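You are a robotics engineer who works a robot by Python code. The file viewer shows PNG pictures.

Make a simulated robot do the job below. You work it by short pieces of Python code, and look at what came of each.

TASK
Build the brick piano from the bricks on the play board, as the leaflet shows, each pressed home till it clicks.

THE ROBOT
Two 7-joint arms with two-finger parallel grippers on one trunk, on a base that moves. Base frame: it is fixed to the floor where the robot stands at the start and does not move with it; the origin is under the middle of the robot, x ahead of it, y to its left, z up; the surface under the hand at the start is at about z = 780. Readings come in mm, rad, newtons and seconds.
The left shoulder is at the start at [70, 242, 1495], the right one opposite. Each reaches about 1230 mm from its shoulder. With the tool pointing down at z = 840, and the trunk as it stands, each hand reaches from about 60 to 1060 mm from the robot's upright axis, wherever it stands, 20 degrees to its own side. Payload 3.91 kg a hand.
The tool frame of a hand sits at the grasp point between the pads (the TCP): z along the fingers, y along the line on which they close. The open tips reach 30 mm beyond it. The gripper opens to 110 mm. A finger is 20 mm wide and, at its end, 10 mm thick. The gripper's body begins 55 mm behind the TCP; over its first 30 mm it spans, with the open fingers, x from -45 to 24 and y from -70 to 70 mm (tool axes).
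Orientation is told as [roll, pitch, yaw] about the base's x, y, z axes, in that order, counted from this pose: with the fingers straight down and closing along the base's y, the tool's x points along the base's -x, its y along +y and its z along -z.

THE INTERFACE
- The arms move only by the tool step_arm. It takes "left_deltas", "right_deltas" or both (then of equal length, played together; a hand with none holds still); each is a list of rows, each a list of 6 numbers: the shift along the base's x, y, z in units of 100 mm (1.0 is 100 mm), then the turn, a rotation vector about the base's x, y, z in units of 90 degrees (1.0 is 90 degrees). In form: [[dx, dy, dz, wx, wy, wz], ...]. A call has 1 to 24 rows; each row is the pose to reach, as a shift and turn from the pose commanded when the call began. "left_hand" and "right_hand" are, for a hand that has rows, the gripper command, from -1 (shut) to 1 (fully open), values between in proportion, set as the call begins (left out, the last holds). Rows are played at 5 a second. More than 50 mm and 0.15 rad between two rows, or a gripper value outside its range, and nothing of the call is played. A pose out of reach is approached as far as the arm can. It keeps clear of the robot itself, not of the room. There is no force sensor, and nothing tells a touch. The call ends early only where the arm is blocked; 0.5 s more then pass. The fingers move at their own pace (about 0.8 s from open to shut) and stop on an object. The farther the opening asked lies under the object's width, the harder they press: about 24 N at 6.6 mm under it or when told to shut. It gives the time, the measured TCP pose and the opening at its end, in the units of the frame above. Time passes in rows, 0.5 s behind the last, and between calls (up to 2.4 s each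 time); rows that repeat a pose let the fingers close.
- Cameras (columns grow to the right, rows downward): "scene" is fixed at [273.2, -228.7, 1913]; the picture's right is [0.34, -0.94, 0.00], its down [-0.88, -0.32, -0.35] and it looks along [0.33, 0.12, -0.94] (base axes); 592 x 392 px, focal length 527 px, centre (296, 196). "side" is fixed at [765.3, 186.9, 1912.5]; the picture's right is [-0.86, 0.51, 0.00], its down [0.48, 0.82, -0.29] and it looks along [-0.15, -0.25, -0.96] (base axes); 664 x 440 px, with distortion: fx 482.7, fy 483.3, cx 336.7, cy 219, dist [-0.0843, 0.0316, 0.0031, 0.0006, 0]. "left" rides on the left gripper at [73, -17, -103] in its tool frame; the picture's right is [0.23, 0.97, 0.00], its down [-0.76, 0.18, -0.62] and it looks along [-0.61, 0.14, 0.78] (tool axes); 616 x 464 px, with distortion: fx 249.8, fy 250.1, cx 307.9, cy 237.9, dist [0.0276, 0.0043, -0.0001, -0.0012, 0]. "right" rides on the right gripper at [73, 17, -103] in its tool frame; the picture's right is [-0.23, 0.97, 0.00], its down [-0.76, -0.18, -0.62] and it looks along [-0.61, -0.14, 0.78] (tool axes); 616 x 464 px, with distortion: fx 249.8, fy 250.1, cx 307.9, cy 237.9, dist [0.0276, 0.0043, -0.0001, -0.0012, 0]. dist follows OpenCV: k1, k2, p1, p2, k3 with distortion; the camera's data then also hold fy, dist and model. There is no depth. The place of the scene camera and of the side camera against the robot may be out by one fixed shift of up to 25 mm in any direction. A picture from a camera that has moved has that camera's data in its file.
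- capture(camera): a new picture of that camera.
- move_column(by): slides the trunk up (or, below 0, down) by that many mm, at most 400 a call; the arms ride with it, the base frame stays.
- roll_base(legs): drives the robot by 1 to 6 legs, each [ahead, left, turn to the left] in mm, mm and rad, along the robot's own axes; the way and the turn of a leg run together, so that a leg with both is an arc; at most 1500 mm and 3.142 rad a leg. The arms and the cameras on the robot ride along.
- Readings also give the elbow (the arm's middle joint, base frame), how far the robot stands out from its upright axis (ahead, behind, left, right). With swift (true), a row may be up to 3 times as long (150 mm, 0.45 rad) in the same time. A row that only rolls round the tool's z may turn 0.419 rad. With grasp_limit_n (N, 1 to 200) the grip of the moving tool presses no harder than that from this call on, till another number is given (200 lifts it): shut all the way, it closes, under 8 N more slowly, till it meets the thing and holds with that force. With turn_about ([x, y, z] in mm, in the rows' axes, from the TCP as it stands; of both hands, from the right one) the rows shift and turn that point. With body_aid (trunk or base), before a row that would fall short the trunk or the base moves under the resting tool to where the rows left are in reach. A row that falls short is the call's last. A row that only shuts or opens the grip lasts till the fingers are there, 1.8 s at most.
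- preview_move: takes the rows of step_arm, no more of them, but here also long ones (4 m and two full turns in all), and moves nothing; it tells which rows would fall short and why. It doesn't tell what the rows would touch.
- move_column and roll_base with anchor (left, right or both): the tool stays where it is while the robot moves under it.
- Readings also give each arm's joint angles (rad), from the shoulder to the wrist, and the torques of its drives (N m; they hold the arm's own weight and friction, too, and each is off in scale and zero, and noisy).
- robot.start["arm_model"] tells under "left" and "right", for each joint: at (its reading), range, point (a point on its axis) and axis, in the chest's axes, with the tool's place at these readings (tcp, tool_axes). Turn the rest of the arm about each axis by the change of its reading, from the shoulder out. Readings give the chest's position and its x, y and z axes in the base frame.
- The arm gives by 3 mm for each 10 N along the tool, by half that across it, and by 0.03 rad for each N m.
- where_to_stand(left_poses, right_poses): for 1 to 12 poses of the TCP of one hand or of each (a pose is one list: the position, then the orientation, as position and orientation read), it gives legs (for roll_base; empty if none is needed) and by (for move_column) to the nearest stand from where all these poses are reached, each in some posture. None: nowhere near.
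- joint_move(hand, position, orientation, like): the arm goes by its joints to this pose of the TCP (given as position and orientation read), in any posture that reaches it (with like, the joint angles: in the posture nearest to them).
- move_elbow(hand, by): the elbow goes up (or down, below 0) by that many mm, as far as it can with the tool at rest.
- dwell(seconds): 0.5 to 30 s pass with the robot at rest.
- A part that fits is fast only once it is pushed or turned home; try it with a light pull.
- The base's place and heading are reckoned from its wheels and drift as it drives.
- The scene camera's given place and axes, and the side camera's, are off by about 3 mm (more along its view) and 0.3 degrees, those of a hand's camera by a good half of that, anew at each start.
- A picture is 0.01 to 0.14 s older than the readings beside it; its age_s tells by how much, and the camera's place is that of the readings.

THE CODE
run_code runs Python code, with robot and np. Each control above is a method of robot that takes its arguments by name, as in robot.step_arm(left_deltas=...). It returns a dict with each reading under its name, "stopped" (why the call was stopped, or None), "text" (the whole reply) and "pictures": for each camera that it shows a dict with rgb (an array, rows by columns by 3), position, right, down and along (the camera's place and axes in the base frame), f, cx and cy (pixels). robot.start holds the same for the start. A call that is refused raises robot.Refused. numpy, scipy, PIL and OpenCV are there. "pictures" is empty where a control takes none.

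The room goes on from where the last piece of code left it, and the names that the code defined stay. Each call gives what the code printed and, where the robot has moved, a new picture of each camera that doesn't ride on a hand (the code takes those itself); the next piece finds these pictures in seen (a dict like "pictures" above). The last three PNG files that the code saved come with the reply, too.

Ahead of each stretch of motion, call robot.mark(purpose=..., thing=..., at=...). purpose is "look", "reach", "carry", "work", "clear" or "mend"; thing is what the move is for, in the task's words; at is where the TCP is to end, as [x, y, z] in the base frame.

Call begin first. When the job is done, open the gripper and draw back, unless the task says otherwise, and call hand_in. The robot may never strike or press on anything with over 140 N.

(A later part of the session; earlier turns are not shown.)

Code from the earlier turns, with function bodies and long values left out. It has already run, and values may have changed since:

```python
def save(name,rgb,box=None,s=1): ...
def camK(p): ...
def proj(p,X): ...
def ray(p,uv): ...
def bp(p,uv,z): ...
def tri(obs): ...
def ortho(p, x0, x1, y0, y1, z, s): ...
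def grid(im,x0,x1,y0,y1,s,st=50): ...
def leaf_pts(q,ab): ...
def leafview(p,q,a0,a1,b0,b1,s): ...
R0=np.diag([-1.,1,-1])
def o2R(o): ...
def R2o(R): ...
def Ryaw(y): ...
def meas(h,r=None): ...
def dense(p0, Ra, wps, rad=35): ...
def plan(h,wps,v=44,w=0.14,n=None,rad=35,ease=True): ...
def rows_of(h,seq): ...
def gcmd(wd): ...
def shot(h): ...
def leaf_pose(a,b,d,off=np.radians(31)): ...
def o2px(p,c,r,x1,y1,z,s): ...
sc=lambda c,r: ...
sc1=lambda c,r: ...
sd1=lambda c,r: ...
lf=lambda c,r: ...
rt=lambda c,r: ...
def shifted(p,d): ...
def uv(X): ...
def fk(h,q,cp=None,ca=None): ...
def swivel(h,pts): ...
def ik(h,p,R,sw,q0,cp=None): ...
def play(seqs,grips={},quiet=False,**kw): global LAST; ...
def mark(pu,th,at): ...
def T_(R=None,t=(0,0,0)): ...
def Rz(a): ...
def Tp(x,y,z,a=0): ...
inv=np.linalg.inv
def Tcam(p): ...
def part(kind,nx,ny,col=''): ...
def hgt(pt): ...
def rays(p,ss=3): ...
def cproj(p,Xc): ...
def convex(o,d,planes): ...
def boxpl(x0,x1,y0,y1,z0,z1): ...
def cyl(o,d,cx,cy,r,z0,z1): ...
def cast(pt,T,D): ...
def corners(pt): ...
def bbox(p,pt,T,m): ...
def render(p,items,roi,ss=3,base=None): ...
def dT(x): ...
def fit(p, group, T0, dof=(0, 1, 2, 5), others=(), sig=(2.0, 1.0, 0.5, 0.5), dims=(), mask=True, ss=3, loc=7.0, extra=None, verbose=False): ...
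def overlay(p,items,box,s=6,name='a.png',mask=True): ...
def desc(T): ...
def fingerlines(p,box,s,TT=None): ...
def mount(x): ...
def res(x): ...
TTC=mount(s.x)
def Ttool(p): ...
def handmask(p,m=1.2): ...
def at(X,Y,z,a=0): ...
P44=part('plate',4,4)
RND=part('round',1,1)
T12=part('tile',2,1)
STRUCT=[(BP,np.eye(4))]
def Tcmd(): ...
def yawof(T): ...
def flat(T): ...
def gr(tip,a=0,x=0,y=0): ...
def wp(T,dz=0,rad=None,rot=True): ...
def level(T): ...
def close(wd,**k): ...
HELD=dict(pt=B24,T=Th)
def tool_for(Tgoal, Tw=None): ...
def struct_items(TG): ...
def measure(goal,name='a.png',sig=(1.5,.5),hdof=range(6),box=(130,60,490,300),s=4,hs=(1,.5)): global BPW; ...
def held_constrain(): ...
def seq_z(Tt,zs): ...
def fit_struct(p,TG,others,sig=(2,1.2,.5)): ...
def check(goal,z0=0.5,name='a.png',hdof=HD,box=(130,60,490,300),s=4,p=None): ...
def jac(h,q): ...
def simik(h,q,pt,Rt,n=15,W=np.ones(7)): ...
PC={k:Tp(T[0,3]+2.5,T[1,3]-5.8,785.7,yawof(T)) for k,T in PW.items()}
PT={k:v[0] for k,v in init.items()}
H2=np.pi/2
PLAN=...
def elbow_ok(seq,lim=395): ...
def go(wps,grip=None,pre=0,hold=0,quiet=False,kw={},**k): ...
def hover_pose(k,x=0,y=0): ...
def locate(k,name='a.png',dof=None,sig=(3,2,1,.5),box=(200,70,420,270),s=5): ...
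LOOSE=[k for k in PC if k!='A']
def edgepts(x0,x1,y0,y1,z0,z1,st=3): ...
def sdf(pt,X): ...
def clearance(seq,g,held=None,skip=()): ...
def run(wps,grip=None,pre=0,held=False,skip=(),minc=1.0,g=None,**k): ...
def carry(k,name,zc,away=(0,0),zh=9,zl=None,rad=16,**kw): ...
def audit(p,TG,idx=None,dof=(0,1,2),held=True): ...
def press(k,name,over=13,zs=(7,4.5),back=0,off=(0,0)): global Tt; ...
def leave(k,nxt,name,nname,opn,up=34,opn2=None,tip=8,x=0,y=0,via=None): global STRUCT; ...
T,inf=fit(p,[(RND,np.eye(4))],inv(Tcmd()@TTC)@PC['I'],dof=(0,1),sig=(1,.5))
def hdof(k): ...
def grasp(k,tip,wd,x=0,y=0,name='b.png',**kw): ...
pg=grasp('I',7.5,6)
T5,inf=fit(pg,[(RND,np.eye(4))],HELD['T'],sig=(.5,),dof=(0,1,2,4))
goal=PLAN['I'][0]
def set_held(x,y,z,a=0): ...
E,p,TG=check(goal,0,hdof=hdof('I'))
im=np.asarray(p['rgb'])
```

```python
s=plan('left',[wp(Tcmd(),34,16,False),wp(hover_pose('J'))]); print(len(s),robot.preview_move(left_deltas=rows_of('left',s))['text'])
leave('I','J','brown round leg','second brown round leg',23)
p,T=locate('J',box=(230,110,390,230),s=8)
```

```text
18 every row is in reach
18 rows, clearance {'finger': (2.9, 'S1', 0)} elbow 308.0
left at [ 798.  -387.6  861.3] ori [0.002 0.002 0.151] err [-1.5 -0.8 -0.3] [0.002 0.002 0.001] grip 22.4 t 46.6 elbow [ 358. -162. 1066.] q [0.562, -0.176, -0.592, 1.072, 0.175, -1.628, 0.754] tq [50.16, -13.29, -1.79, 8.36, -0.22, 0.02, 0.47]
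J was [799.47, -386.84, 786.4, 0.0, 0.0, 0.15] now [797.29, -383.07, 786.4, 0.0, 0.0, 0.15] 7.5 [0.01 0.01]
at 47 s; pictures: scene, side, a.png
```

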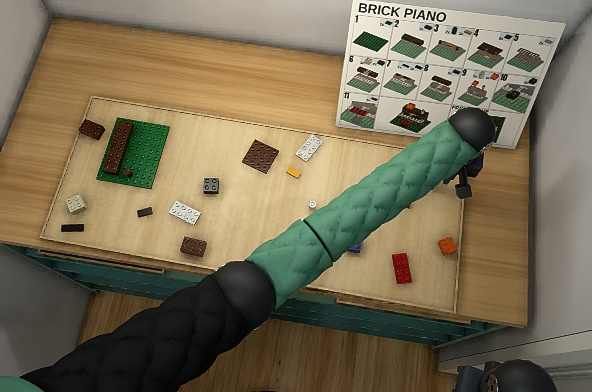

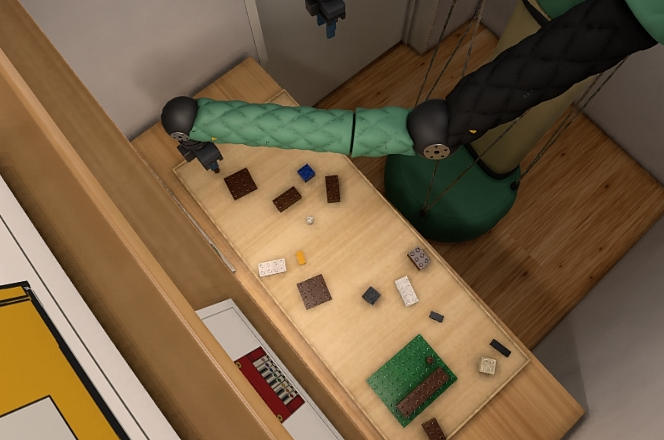

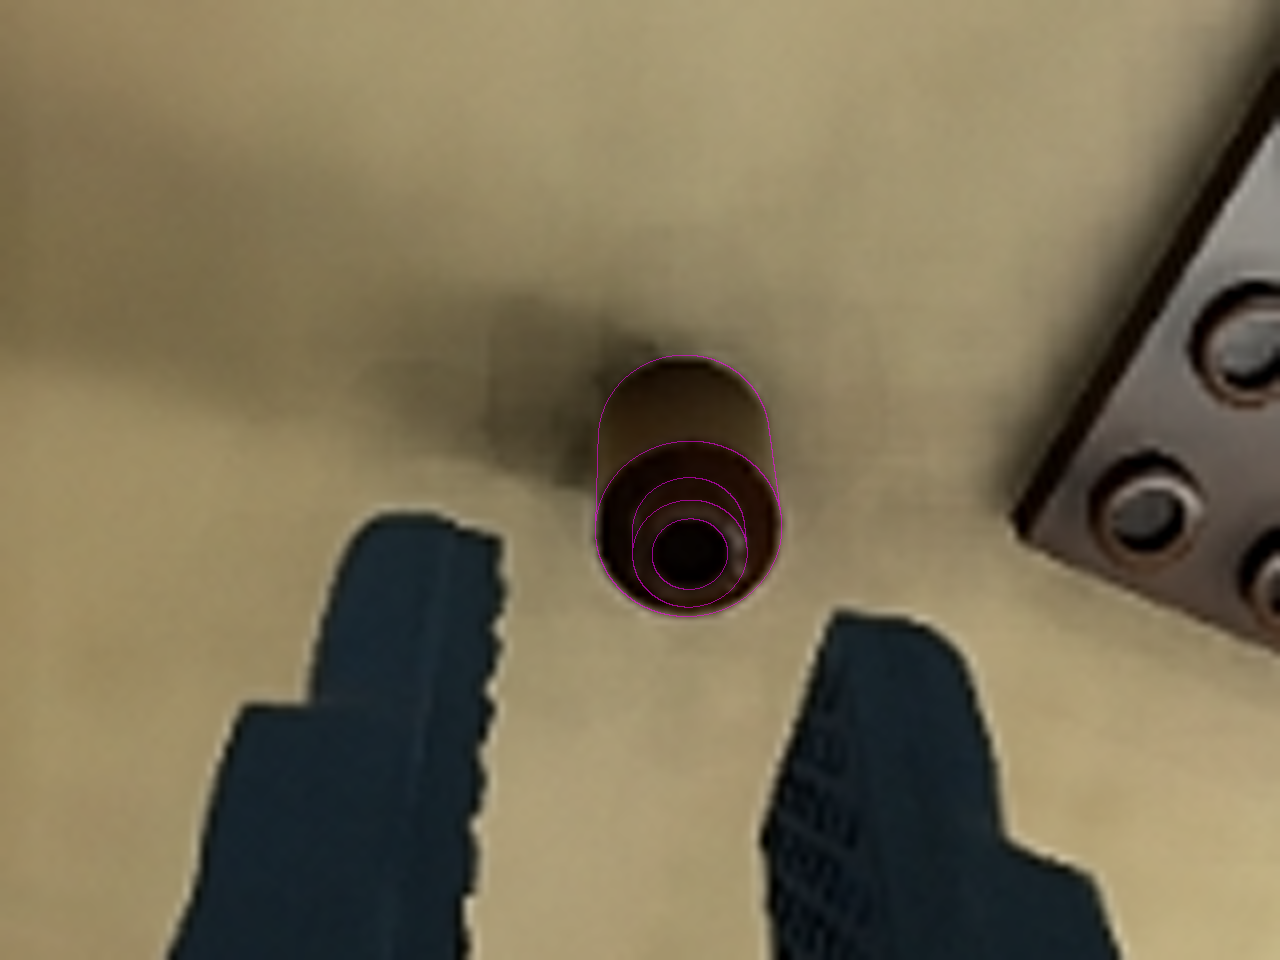

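```python
Cc=Tcmd()@TTC
T,inf=fit(p,[(P44,np.eye(4))],inv(Cc)@Tp(-2,3.5,0)@PC['H'],sig=(2,1,.5)); print('H',desc(PC['H']),desc(Cc@T),inf['rms']); PC['H']=flat(Cc@T)
zb=PC['H'][2,3]+0.2; PC['J'][2,3]=zb
T,inf=fit(p,[(RND,np.eye(4))],inv(Cc)@PC['J'],dof=(0,1),sig=(1,.5)); PC['J']=flat(Cc@T); print(desc(PC['J']))
for k in LOOSE:
    if k not in 'HJ':
        f=np.clip((91-PC[k][1,3])/475,0,1.2); PC[k][:3,3]+=f*np.array([-2.0,3.7,zb-786.4])
pg=grasp('J',7.5,6)
x=desc(inv(TTC@HELD['T'])@inv(T_(R0)))[0]; set_held(x-0.25,-0.05,37.5)
carry('J','second brown round leg',28,rad=14)
goal=PLAN['J'][0]
E,p,TG=measure(goal,hdof=(0,))
audit(p,TG,idx=[2])
```

```text
H [763.81, -322.69, 786.4, 0.0, 0.0, -0.0261] [761.6, -319.44, 787.08, -0.0, 0.0, -0.0303] 13.0
[796.93, -383.24, 787.28, 0.0, 0.0, 0.15]
3 rows, clearance {'finger': (10.3, 'H', 2)} elbow -164.0
left at [ 796.9 -382.9  825.6] ori [0.002 0.002 0.151] err [-0.   0.3  0.8] [0.002 0.002 0.001] grip 22.4 t 47.7 elbow [ 348. -161. 1062.] q [0.553, -0.178, -0.592, 1.011, 0.169, -1.562, 0.745] tq [48.93, -14.28, -3.19, 8.38, -0.38, -0.09, 0.37]
left at [ 794.6 -383.1  826.2] ori [0.002 0.003 0.151] err [-2.3  0.1  1.4] [0.002 0.003 0.001] grip 14.7 t 48.2 elbow [ 348. -161. 1062.] q [0.552, -0.176, -0.593, 1.012, 0.169, -1.564, 0.745] tq [50.73, -15.33, -3.04, 8.73, -0.24, 0.01, 0.43]
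in hand [0.4, 0.14, 37.5, -0.0, 0.0, 0.0] 4.5
18 rows, clearance {'finger': (6.9, 'S2', 17), 'part': (4.5, 'S0', 17)} elbow 262.0
left at [703.1 283.8 842. ] ori [0.001 0.    0.151] err [-0.8  1.6  2.6] [ 0.001  0.    -0.002] grip 14.6 t 52.9 elbow [ 242.  261. 1054.] q [0.202, 0.567, -0.152, 1.463, 0.583, -1.595, 0.22] tq [34.52, 17.11, 2.33, 5.6, -0.27, 0.04, 0.49]
held [0.46, -0.05, 37.5, -0.0, 0.0, 0.0] 4.2 plate [647.61, 281.33, 785.79, -0.0, 0.0009, 0.158] 6.5
part vs seat [-0.74, 0.04, 9.75, 0.0, -0.0009, -0.0054]
part 2 brick off its seat by ([-0.02, -0.05, 0.04, 0.0, 0.0, 0.0], array([0.01, 0.01, 0.03], dtype=float32))
at 53 s; pictures: scene, side, b.png, a.png
```

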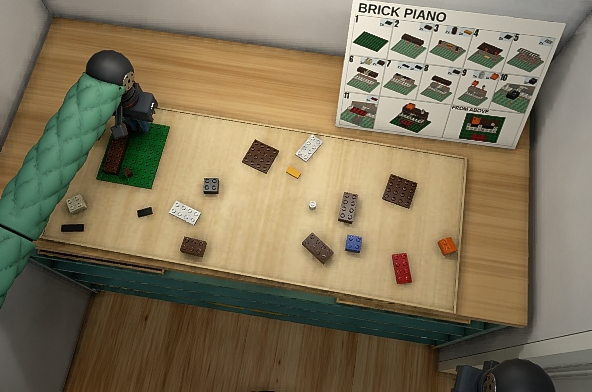

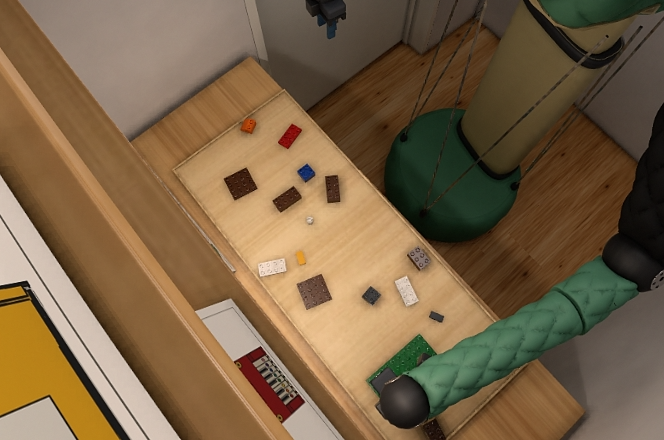

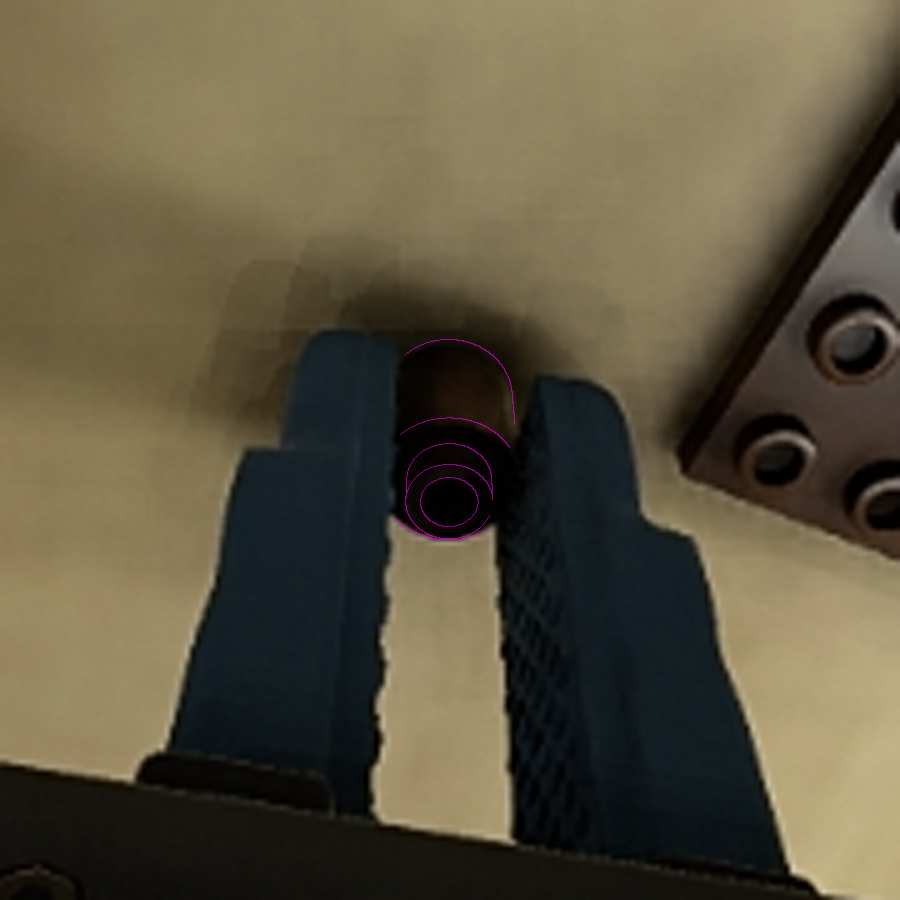

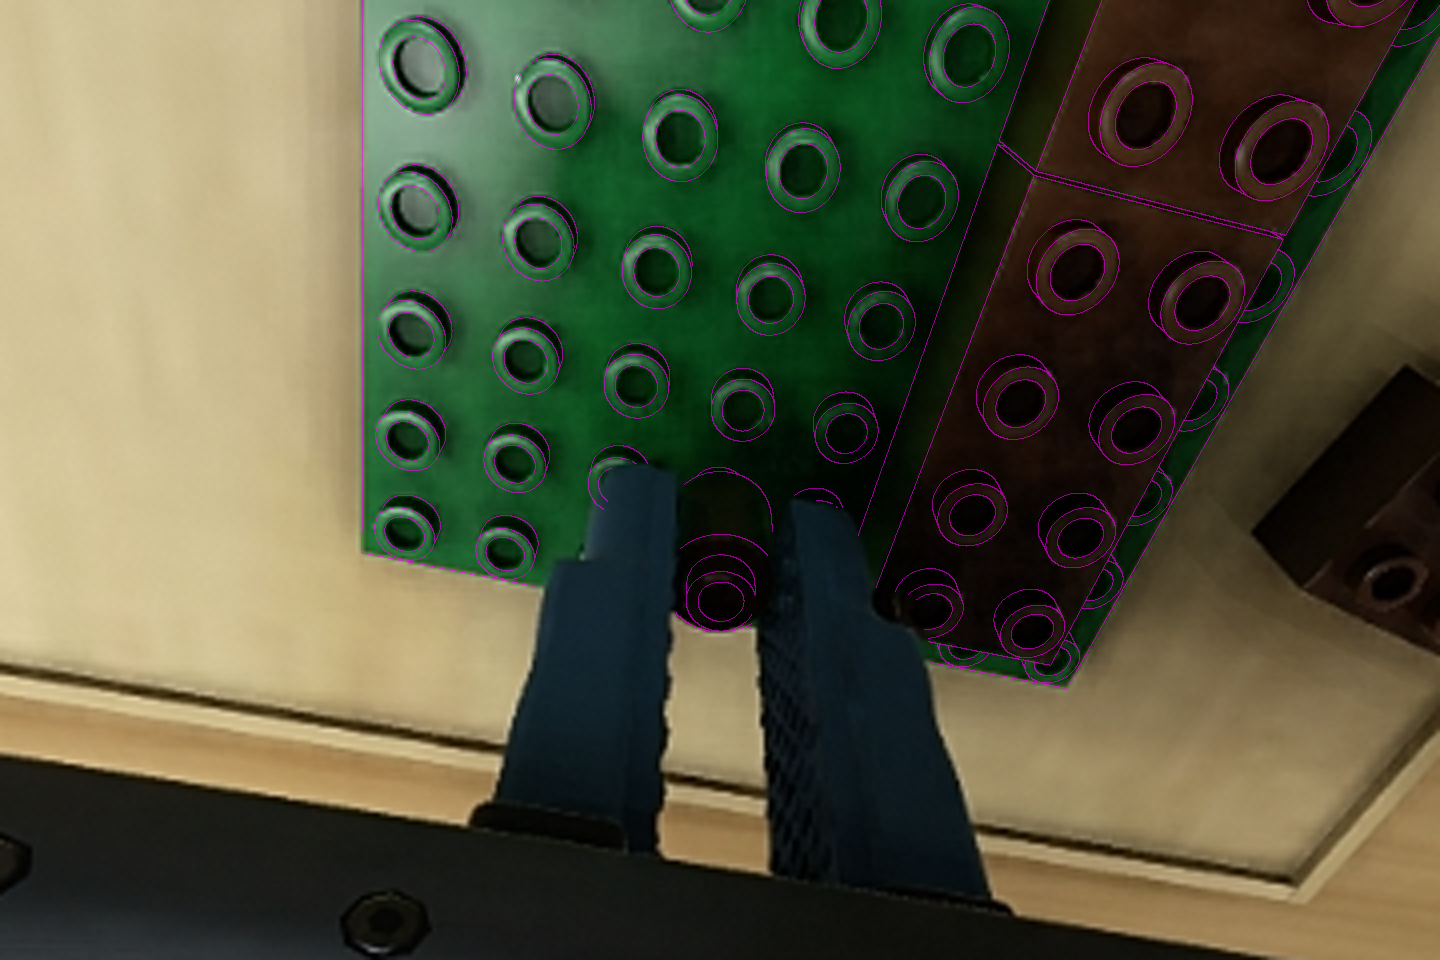

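```python
set_held(0.2,-0.05,37.5)
press('J','second brown round leg',over=10)
E,p,TG=check(goal,0,hdof=(0,1))
```

```text
left at [703.1 281.2 830.1] ori [0.001 0.001 0.159] err [-1.3 -1.   0.5] [0.001 0.001 0.001] grip 14.6 t 55.2 elbow [ 242.  258. 1047.] q [0.202, 0.56, -0.155, 1.443, 0.576, -1.58, 0.222] tq [33.76, 15.94, 2.61, 6.93, -0.48, 0.02, 0.61]
held [-0.68, -0.46, 37.5, -0.0, 0.0, 0.0] 2.9 plate [647.81, 281.5, 786.95, -0.0003, -0.0071, 0.1558] 6.7
part vs seat [0.71, 0.39, -1.61, 0.0003, 0.0071, 0.0022]
at 55 s; pictures: scene, side, a.png
```

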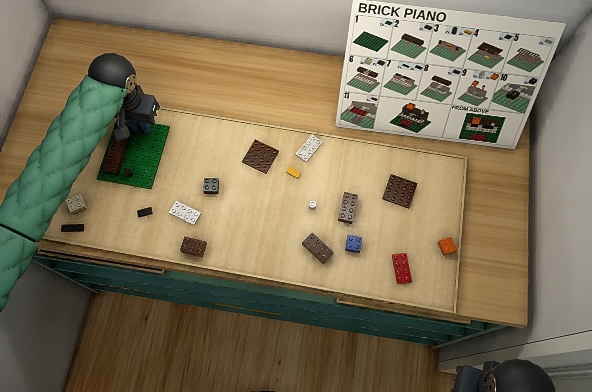

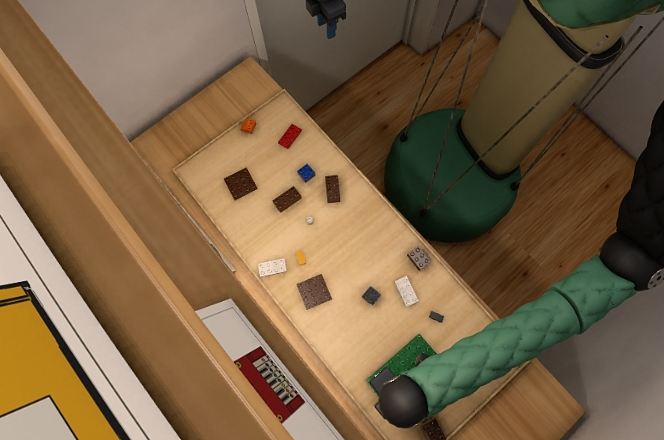

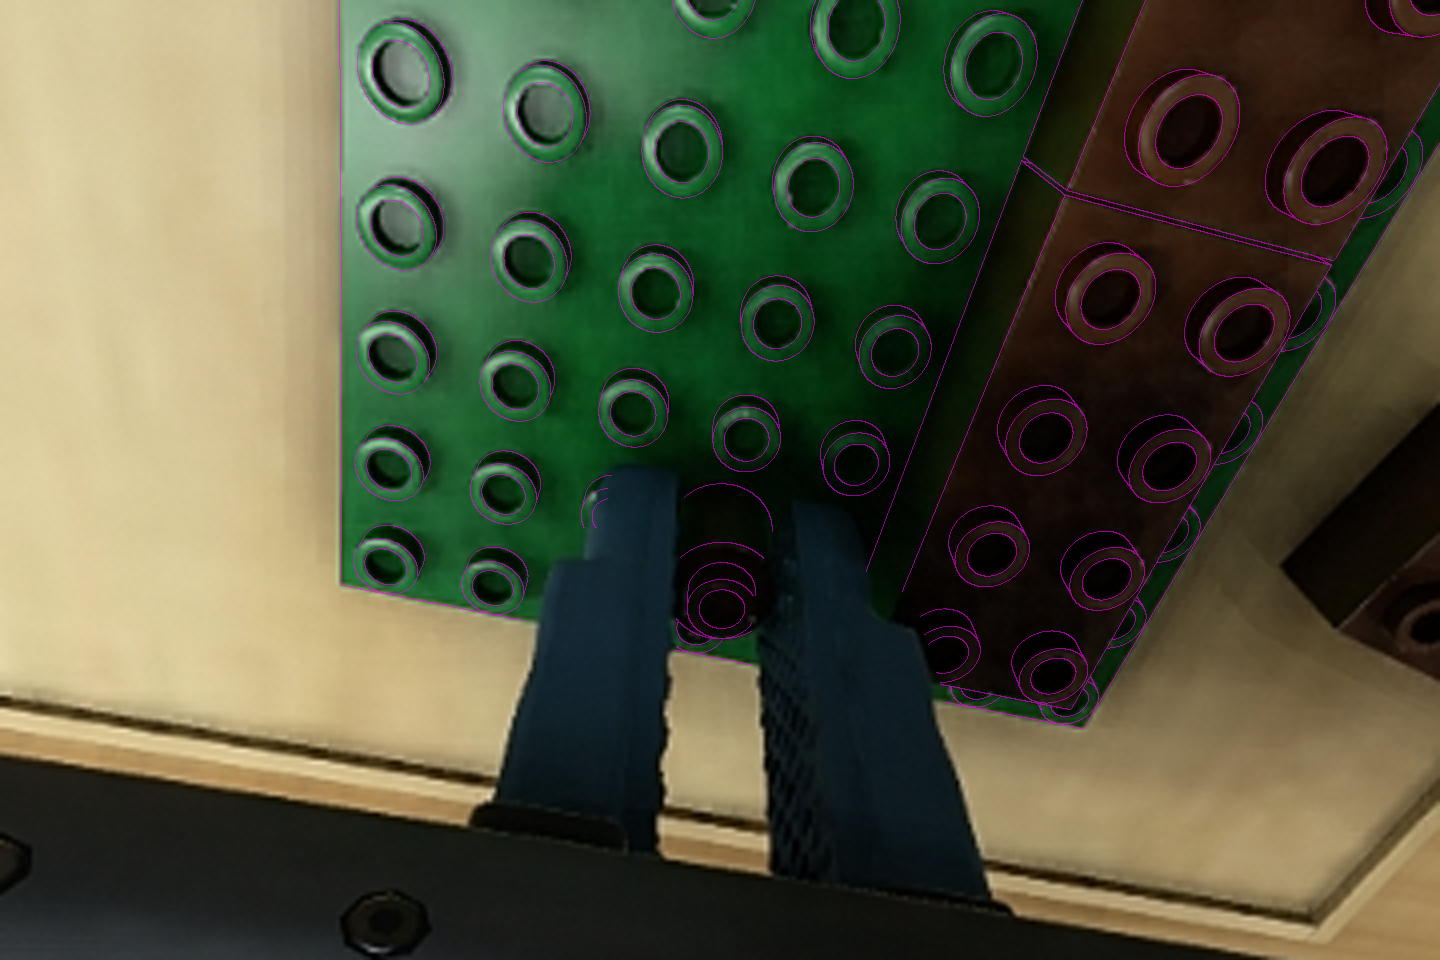

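```python
leave('J','Y','second brown round leg','yellow tile',23,up=26,opn2=44,tip=3.3,y=-4)
p,T=locate('Y',box=(150,60,470,290),s=4.0.__int__())
Cc=Tcmd()@TTC
for k in ('L','G'):
    T2,inf=fit(p,[(PT[k],np.eye(4))],inv(Cc)@PC[k],sig=(2,1,.5)); print(k,desc(PC[k]),desc(Cc@T2),inf['rms'],inf['sd'].round(2)); PC[k]=flat(Cc@T2)
T2,inf=fit(p,[(T12,np.eye(4))],T,sig=(.5,)); print('Y free z',desc(Cc@T2),inf['sd'].round(2))
overlay(p,[(PT[k],inv(Cc)@PC[k]) for k in 'YLG'],(150,60,530,300),4)
```

```text
2 rows, clearance {'finger': (2.7, 'S2', 0)} elbow 266.0
left at [702.5 281.9 858.2] ori [0.001 0.001 0.159] err [-1.9 -0.3  2.6] [0.001 0.001 0.001] grip 22.4 t 56.6 elbow [ 244.  263. 1054.] q [0.204, 0.574, -0.145, 1.487, 0.59, -1.623, 0.236] tq [34.19, 16.35, 2.5, 5.37, -0.21, -0.06, 0.34]
10 rows, clearance {'finger': (9.2, 'S4', 1)} elbow 258.0
left at [718. -80. 851.] ori [-0.004 -0.003 -0.205] err [-2.6  0.2  1.9] [-0.005 -0.002  0.002] grip 43.6 t 59.7 elbow [ 283.  100. 1009.] q [0.319, 0.283, -0.506, 1.566, 0.398, -1.705, 0.284] tq [38.47, 1.41, 0.2, 8.06, -0.37, 0.07, 0.45]
Y was [724.54, -80.97, 786.72, 0.0, 0.0, -1.7776] now [724.76, -80.6, 786.72, 0.0, 0.0, -1.7811] 5.1 [0.02 0.01 0.  ]
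L [793.69, -94.2, 786.75, 0.0, 0.0, -0.3158] [794.11, -94.58, 785.76, 0.0, 0.0, -0.326] 13.5 [0.03 0.02 0.05 0.  ]
G [736.9, 3.69, 786.56, 0.0, 0.0, -0.13] [737.55, 4.24, 786.29, -0.0, 0.0, -0.138] 9.5 [0.01 0.02 0.02 0.  ]
Y free z [725.0, -80.57, 786.21, 0.0, 0.0, -1.7806] [0.02 0.04 0.09 0.  ]
at 60 s; pictures: scene, side, a.png
```

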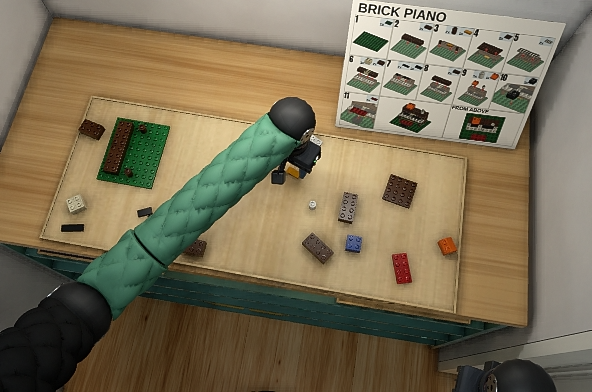

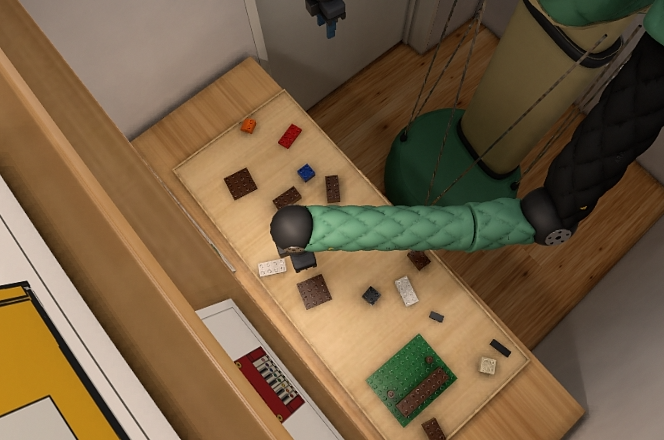

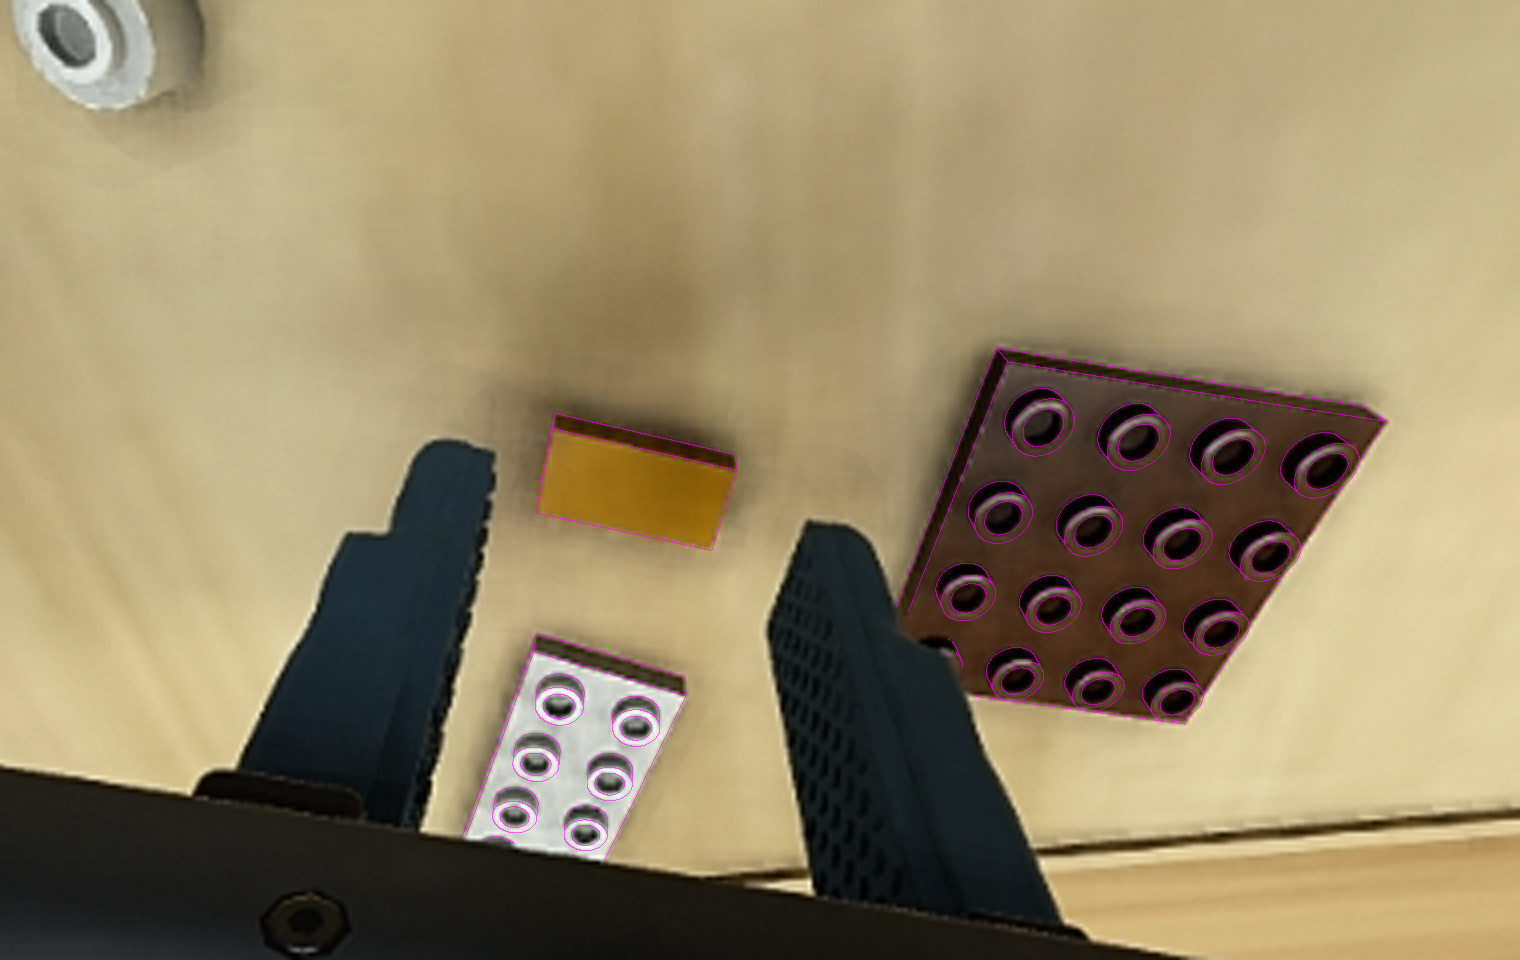

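```python
PC['Y']=flat(Cc@T2); PC['Y'][2,3]=786.25
pg=grasp('Y',3.0,22,y=-4)
Cc=Tcmd()@TTC
T3,inf=fit(pg,[(P44,np.eye(4))],inv(Cc)@PC['G'],sig=(1,.5)); print('G',desc(PC['G']),desc(Cc@T3))
T4,inf=fit(pg,[(T12,np.eye(4))],HELD['T'],sig=(.5,),dof=(0,1,2,5)); print('free z',desc(inv(TTC@T4)@inv(T_(R0))),inf['sd'].round(2))
save('a.png',255*(np.asarray(pg['rgb'])/255.)**.7,(240,140,380,260),9)
```

```text
2 rows, clearance {'finger': (21.2, 'G', 1)} elbow 97.0
left at [719.4 -79.6 819.6] ori [-0.004 -0.003 -0.205] err [-1.7  0.1  0.4] [-0.005 -0.002  0.005] grip 43.6 t 60.6 elbow [ 281.   95. 1006.] q [0.314, 0.274, -0.513, 1.51, 0.389, -1.649, 0.272] tq [38.39, 1.61, 0.96, 7.71, -0.51, -0.16, 0.52]
left at [718.3 -79.4 820.3] ori [-0.003 -0.002 -0.214] err [-2.8  0.3  1. ] [-0.003 -0.001 -0.004] grip 31.2 t 61.1 elbow [ 283.   97. 1005.] q [0.314, 0.276, -0.515, 1.511, 0.391, -1.651, 0.265] tq [39.47, 1.96, 0.81, 6.81, -0.34, 0.05, 0.55]
in hand [1.74, -4.0, 33.0, 0.0, 0.0, 1.563] 3.8
G [737.55, 4.24, 786.29, 0.0, 0.0, -0.138] [736.72, 3.23, 786.46, -0.0, 0.0, -0.1322]
free z [1.53, -4.07, 33.12, 0.0, 0.0, 1.5636] [0.04 0.07 0.13 0.  ]
at 61 s; pictures: scene, side, b.png, a.png
```

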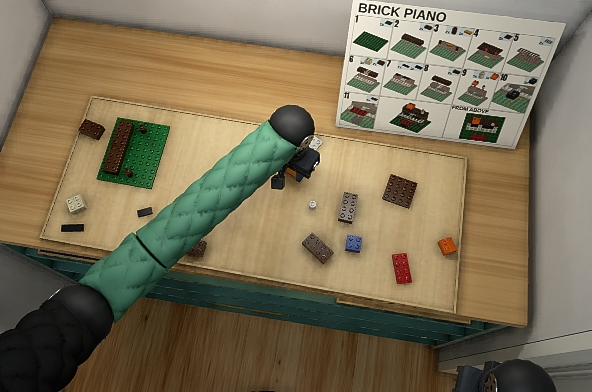

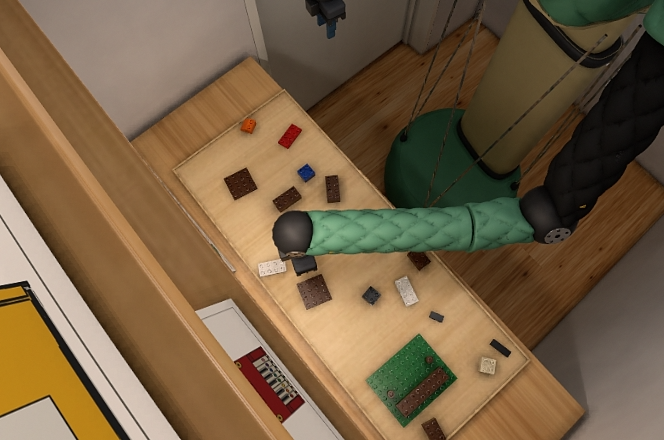

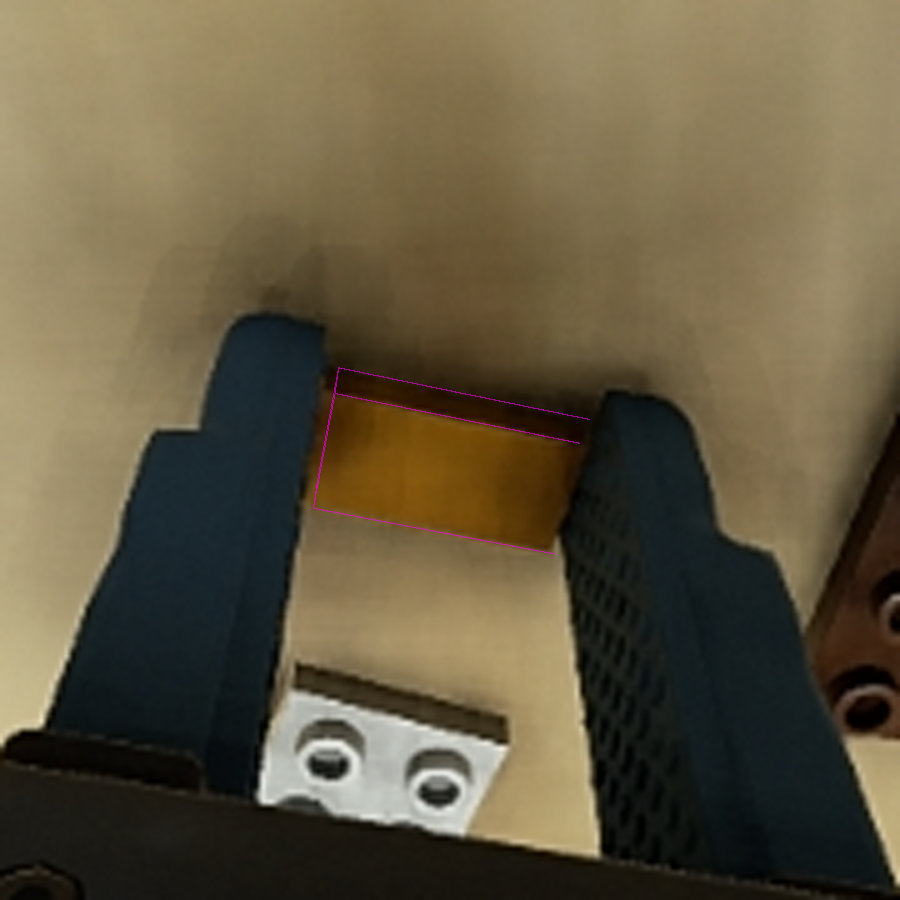

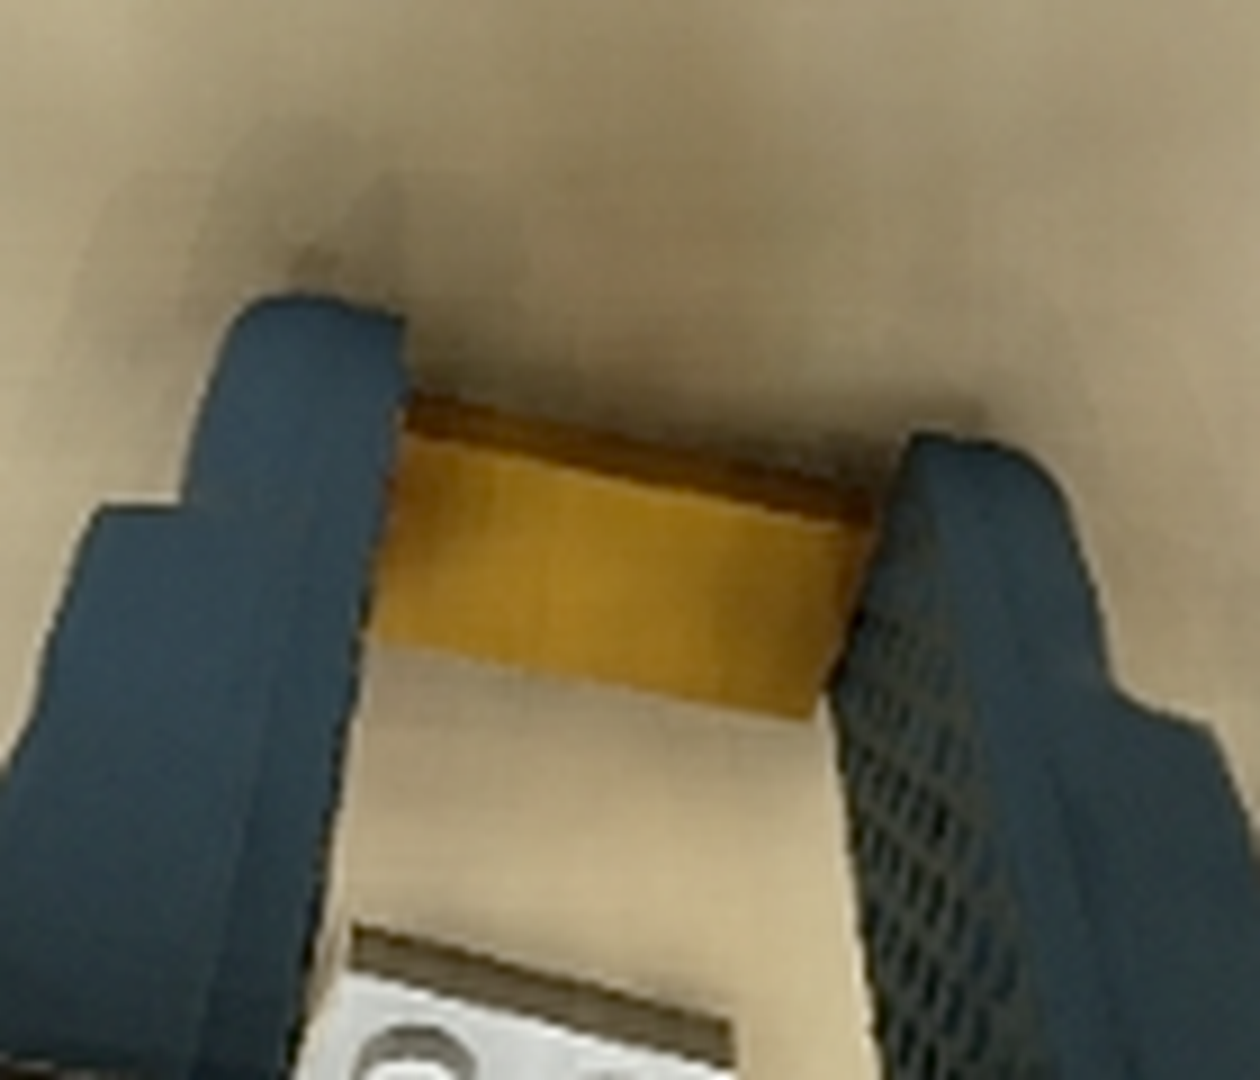

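```python
set_held(0,-4.0,32.9,H2)
def hdof(k):
    if PT[k] is RND: return (0,1)
    if PT[k]['kind']=='tile': return (1,5)
    return (0,1,2,4,5) if PLAN[k][1]==0 else (0,1,2,3,5)
carry('Y','yellow tile',30,away=(0,-3),rad=12)
goal=PLAN['Y'][0]
E,p,TG=measure(goal,hdof=hdof('Y'))
audit(p,TG,idx=[3,4])
T4,inf=fit(p,[(T12,np.eye(4))],HELD['T'],others=struct_items(TG),sig=(.5,),dof=(1,3,5)); print('free tilt',desc(inv(TTC@T4)@inv(T_(R0))),inf['sd'].round(3))
```

```text
16 rows, clearance {'finger': (5.2, 'S1', 15), 'part': (3.4, 'S1', 15)} elbow 119.0
left at [645.7 282.9 835. ] ori [ 0.006 -0.004  1.732] err [-1.8  0.6  1. ] [0.003 0.007 0.003] grip 31.2 t 65.4 elbow [186. 113. 976.] q [0.115, 0.225, 0.278, 1.574, 0.182, -1.747, 1.456] tq [30.59, 9.33, -1.92, 8.76, -0.19, -0.15, 0.38]
held [-0.0, -4.0, 32.9, 0.0, 0.0, 1.5701] 4.4 plate [647.9, 280.99, 786.41, -0.0057, -0.0041, 0.1556] 7.2
part vs seat [-0.18, -2.7, 8.36, 0.0057, 0.0041, 0.0032]
part 3 round off its seat by ([-0.29, 0.2, -0.62, -0.0, 0.0, -0.0], array([0.03, 0.03, 0.06], dtype=float32))
part 4 round off its seat by ([0.34, 0.17, -0.3, -0.0, 0.0, -0.0], array([0.02, 0.03, 0.06], dtype=float32))
free tilt [-0.0, -3.7, 32.94, -0.0, 0.0103, 1.5698] [0.014 0.003 0.001]
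at 65 s; pictures: scene, side, a.png
```

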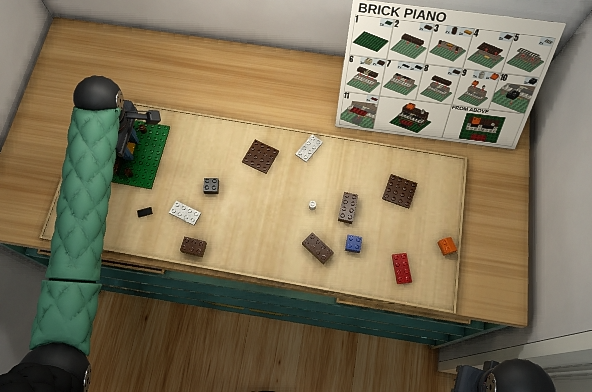

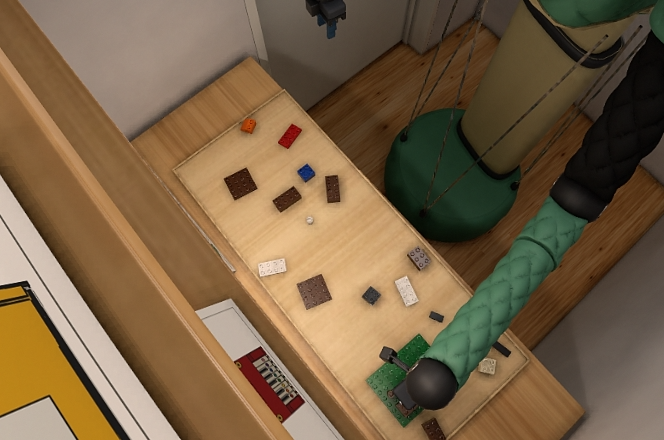

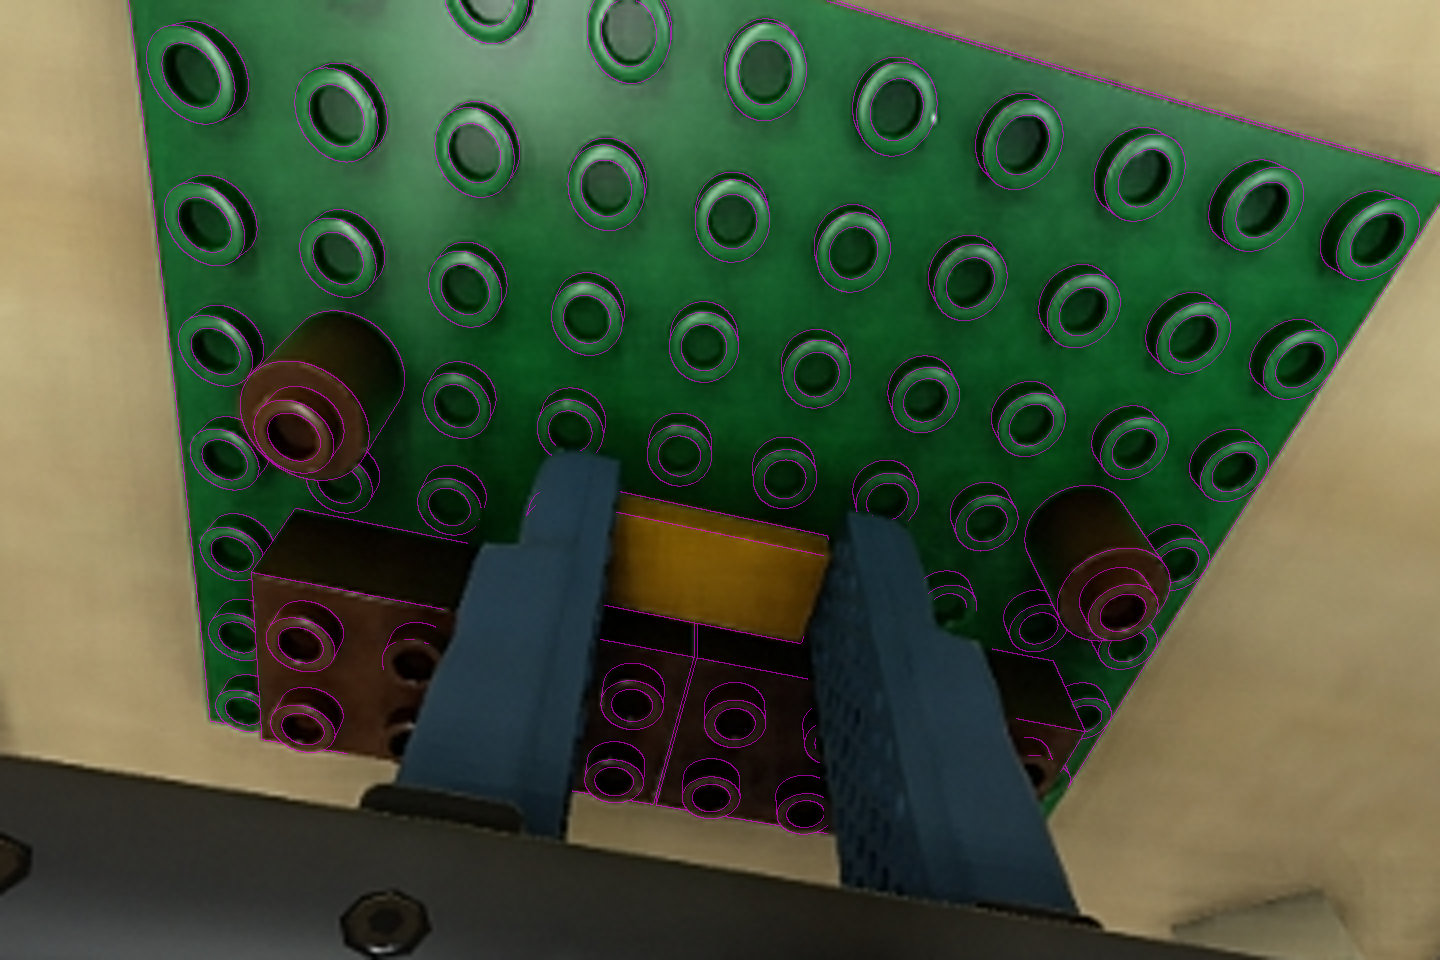

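```python
press('Y','yellow tile',over=6,back=1.2,zs=(7,5))
E,p,TG=check(goal,1,hdof=(1,2,5))
save('b.png',255*(np.asarray(p['rgb'])/255.)**.7,(240,140,380,260),9)
```

```text
left at [645.6 285.6 828.2] ori [-1.000e-03 -1.000e-03  1.729e+00] err [-1.6  0.6  1.3] [ 0.001 -0.001  0.003] grip 31.2 t 67.2 elbow [186. 113. 976.] q [0.115, 0.223, 0.283, 1.562, 0.183, -1.731, 1.449] tq [27.77, 10.64, -2.48, 8.78, -0.37, 0.03, 0.44]
held [-0.02, -4.41, 33.71, -0.0, 0.0, 1.5664] 3.8 plate [647.8, 280.99, 785.6, -0.0034, -0.0001, 0.153] 7.4
part vs seat [0.05, 0.4, 1.18, 0.0034, 0.0001, 0.0063]
at 67 s; pictures: scene, side, a.png, b.png
```

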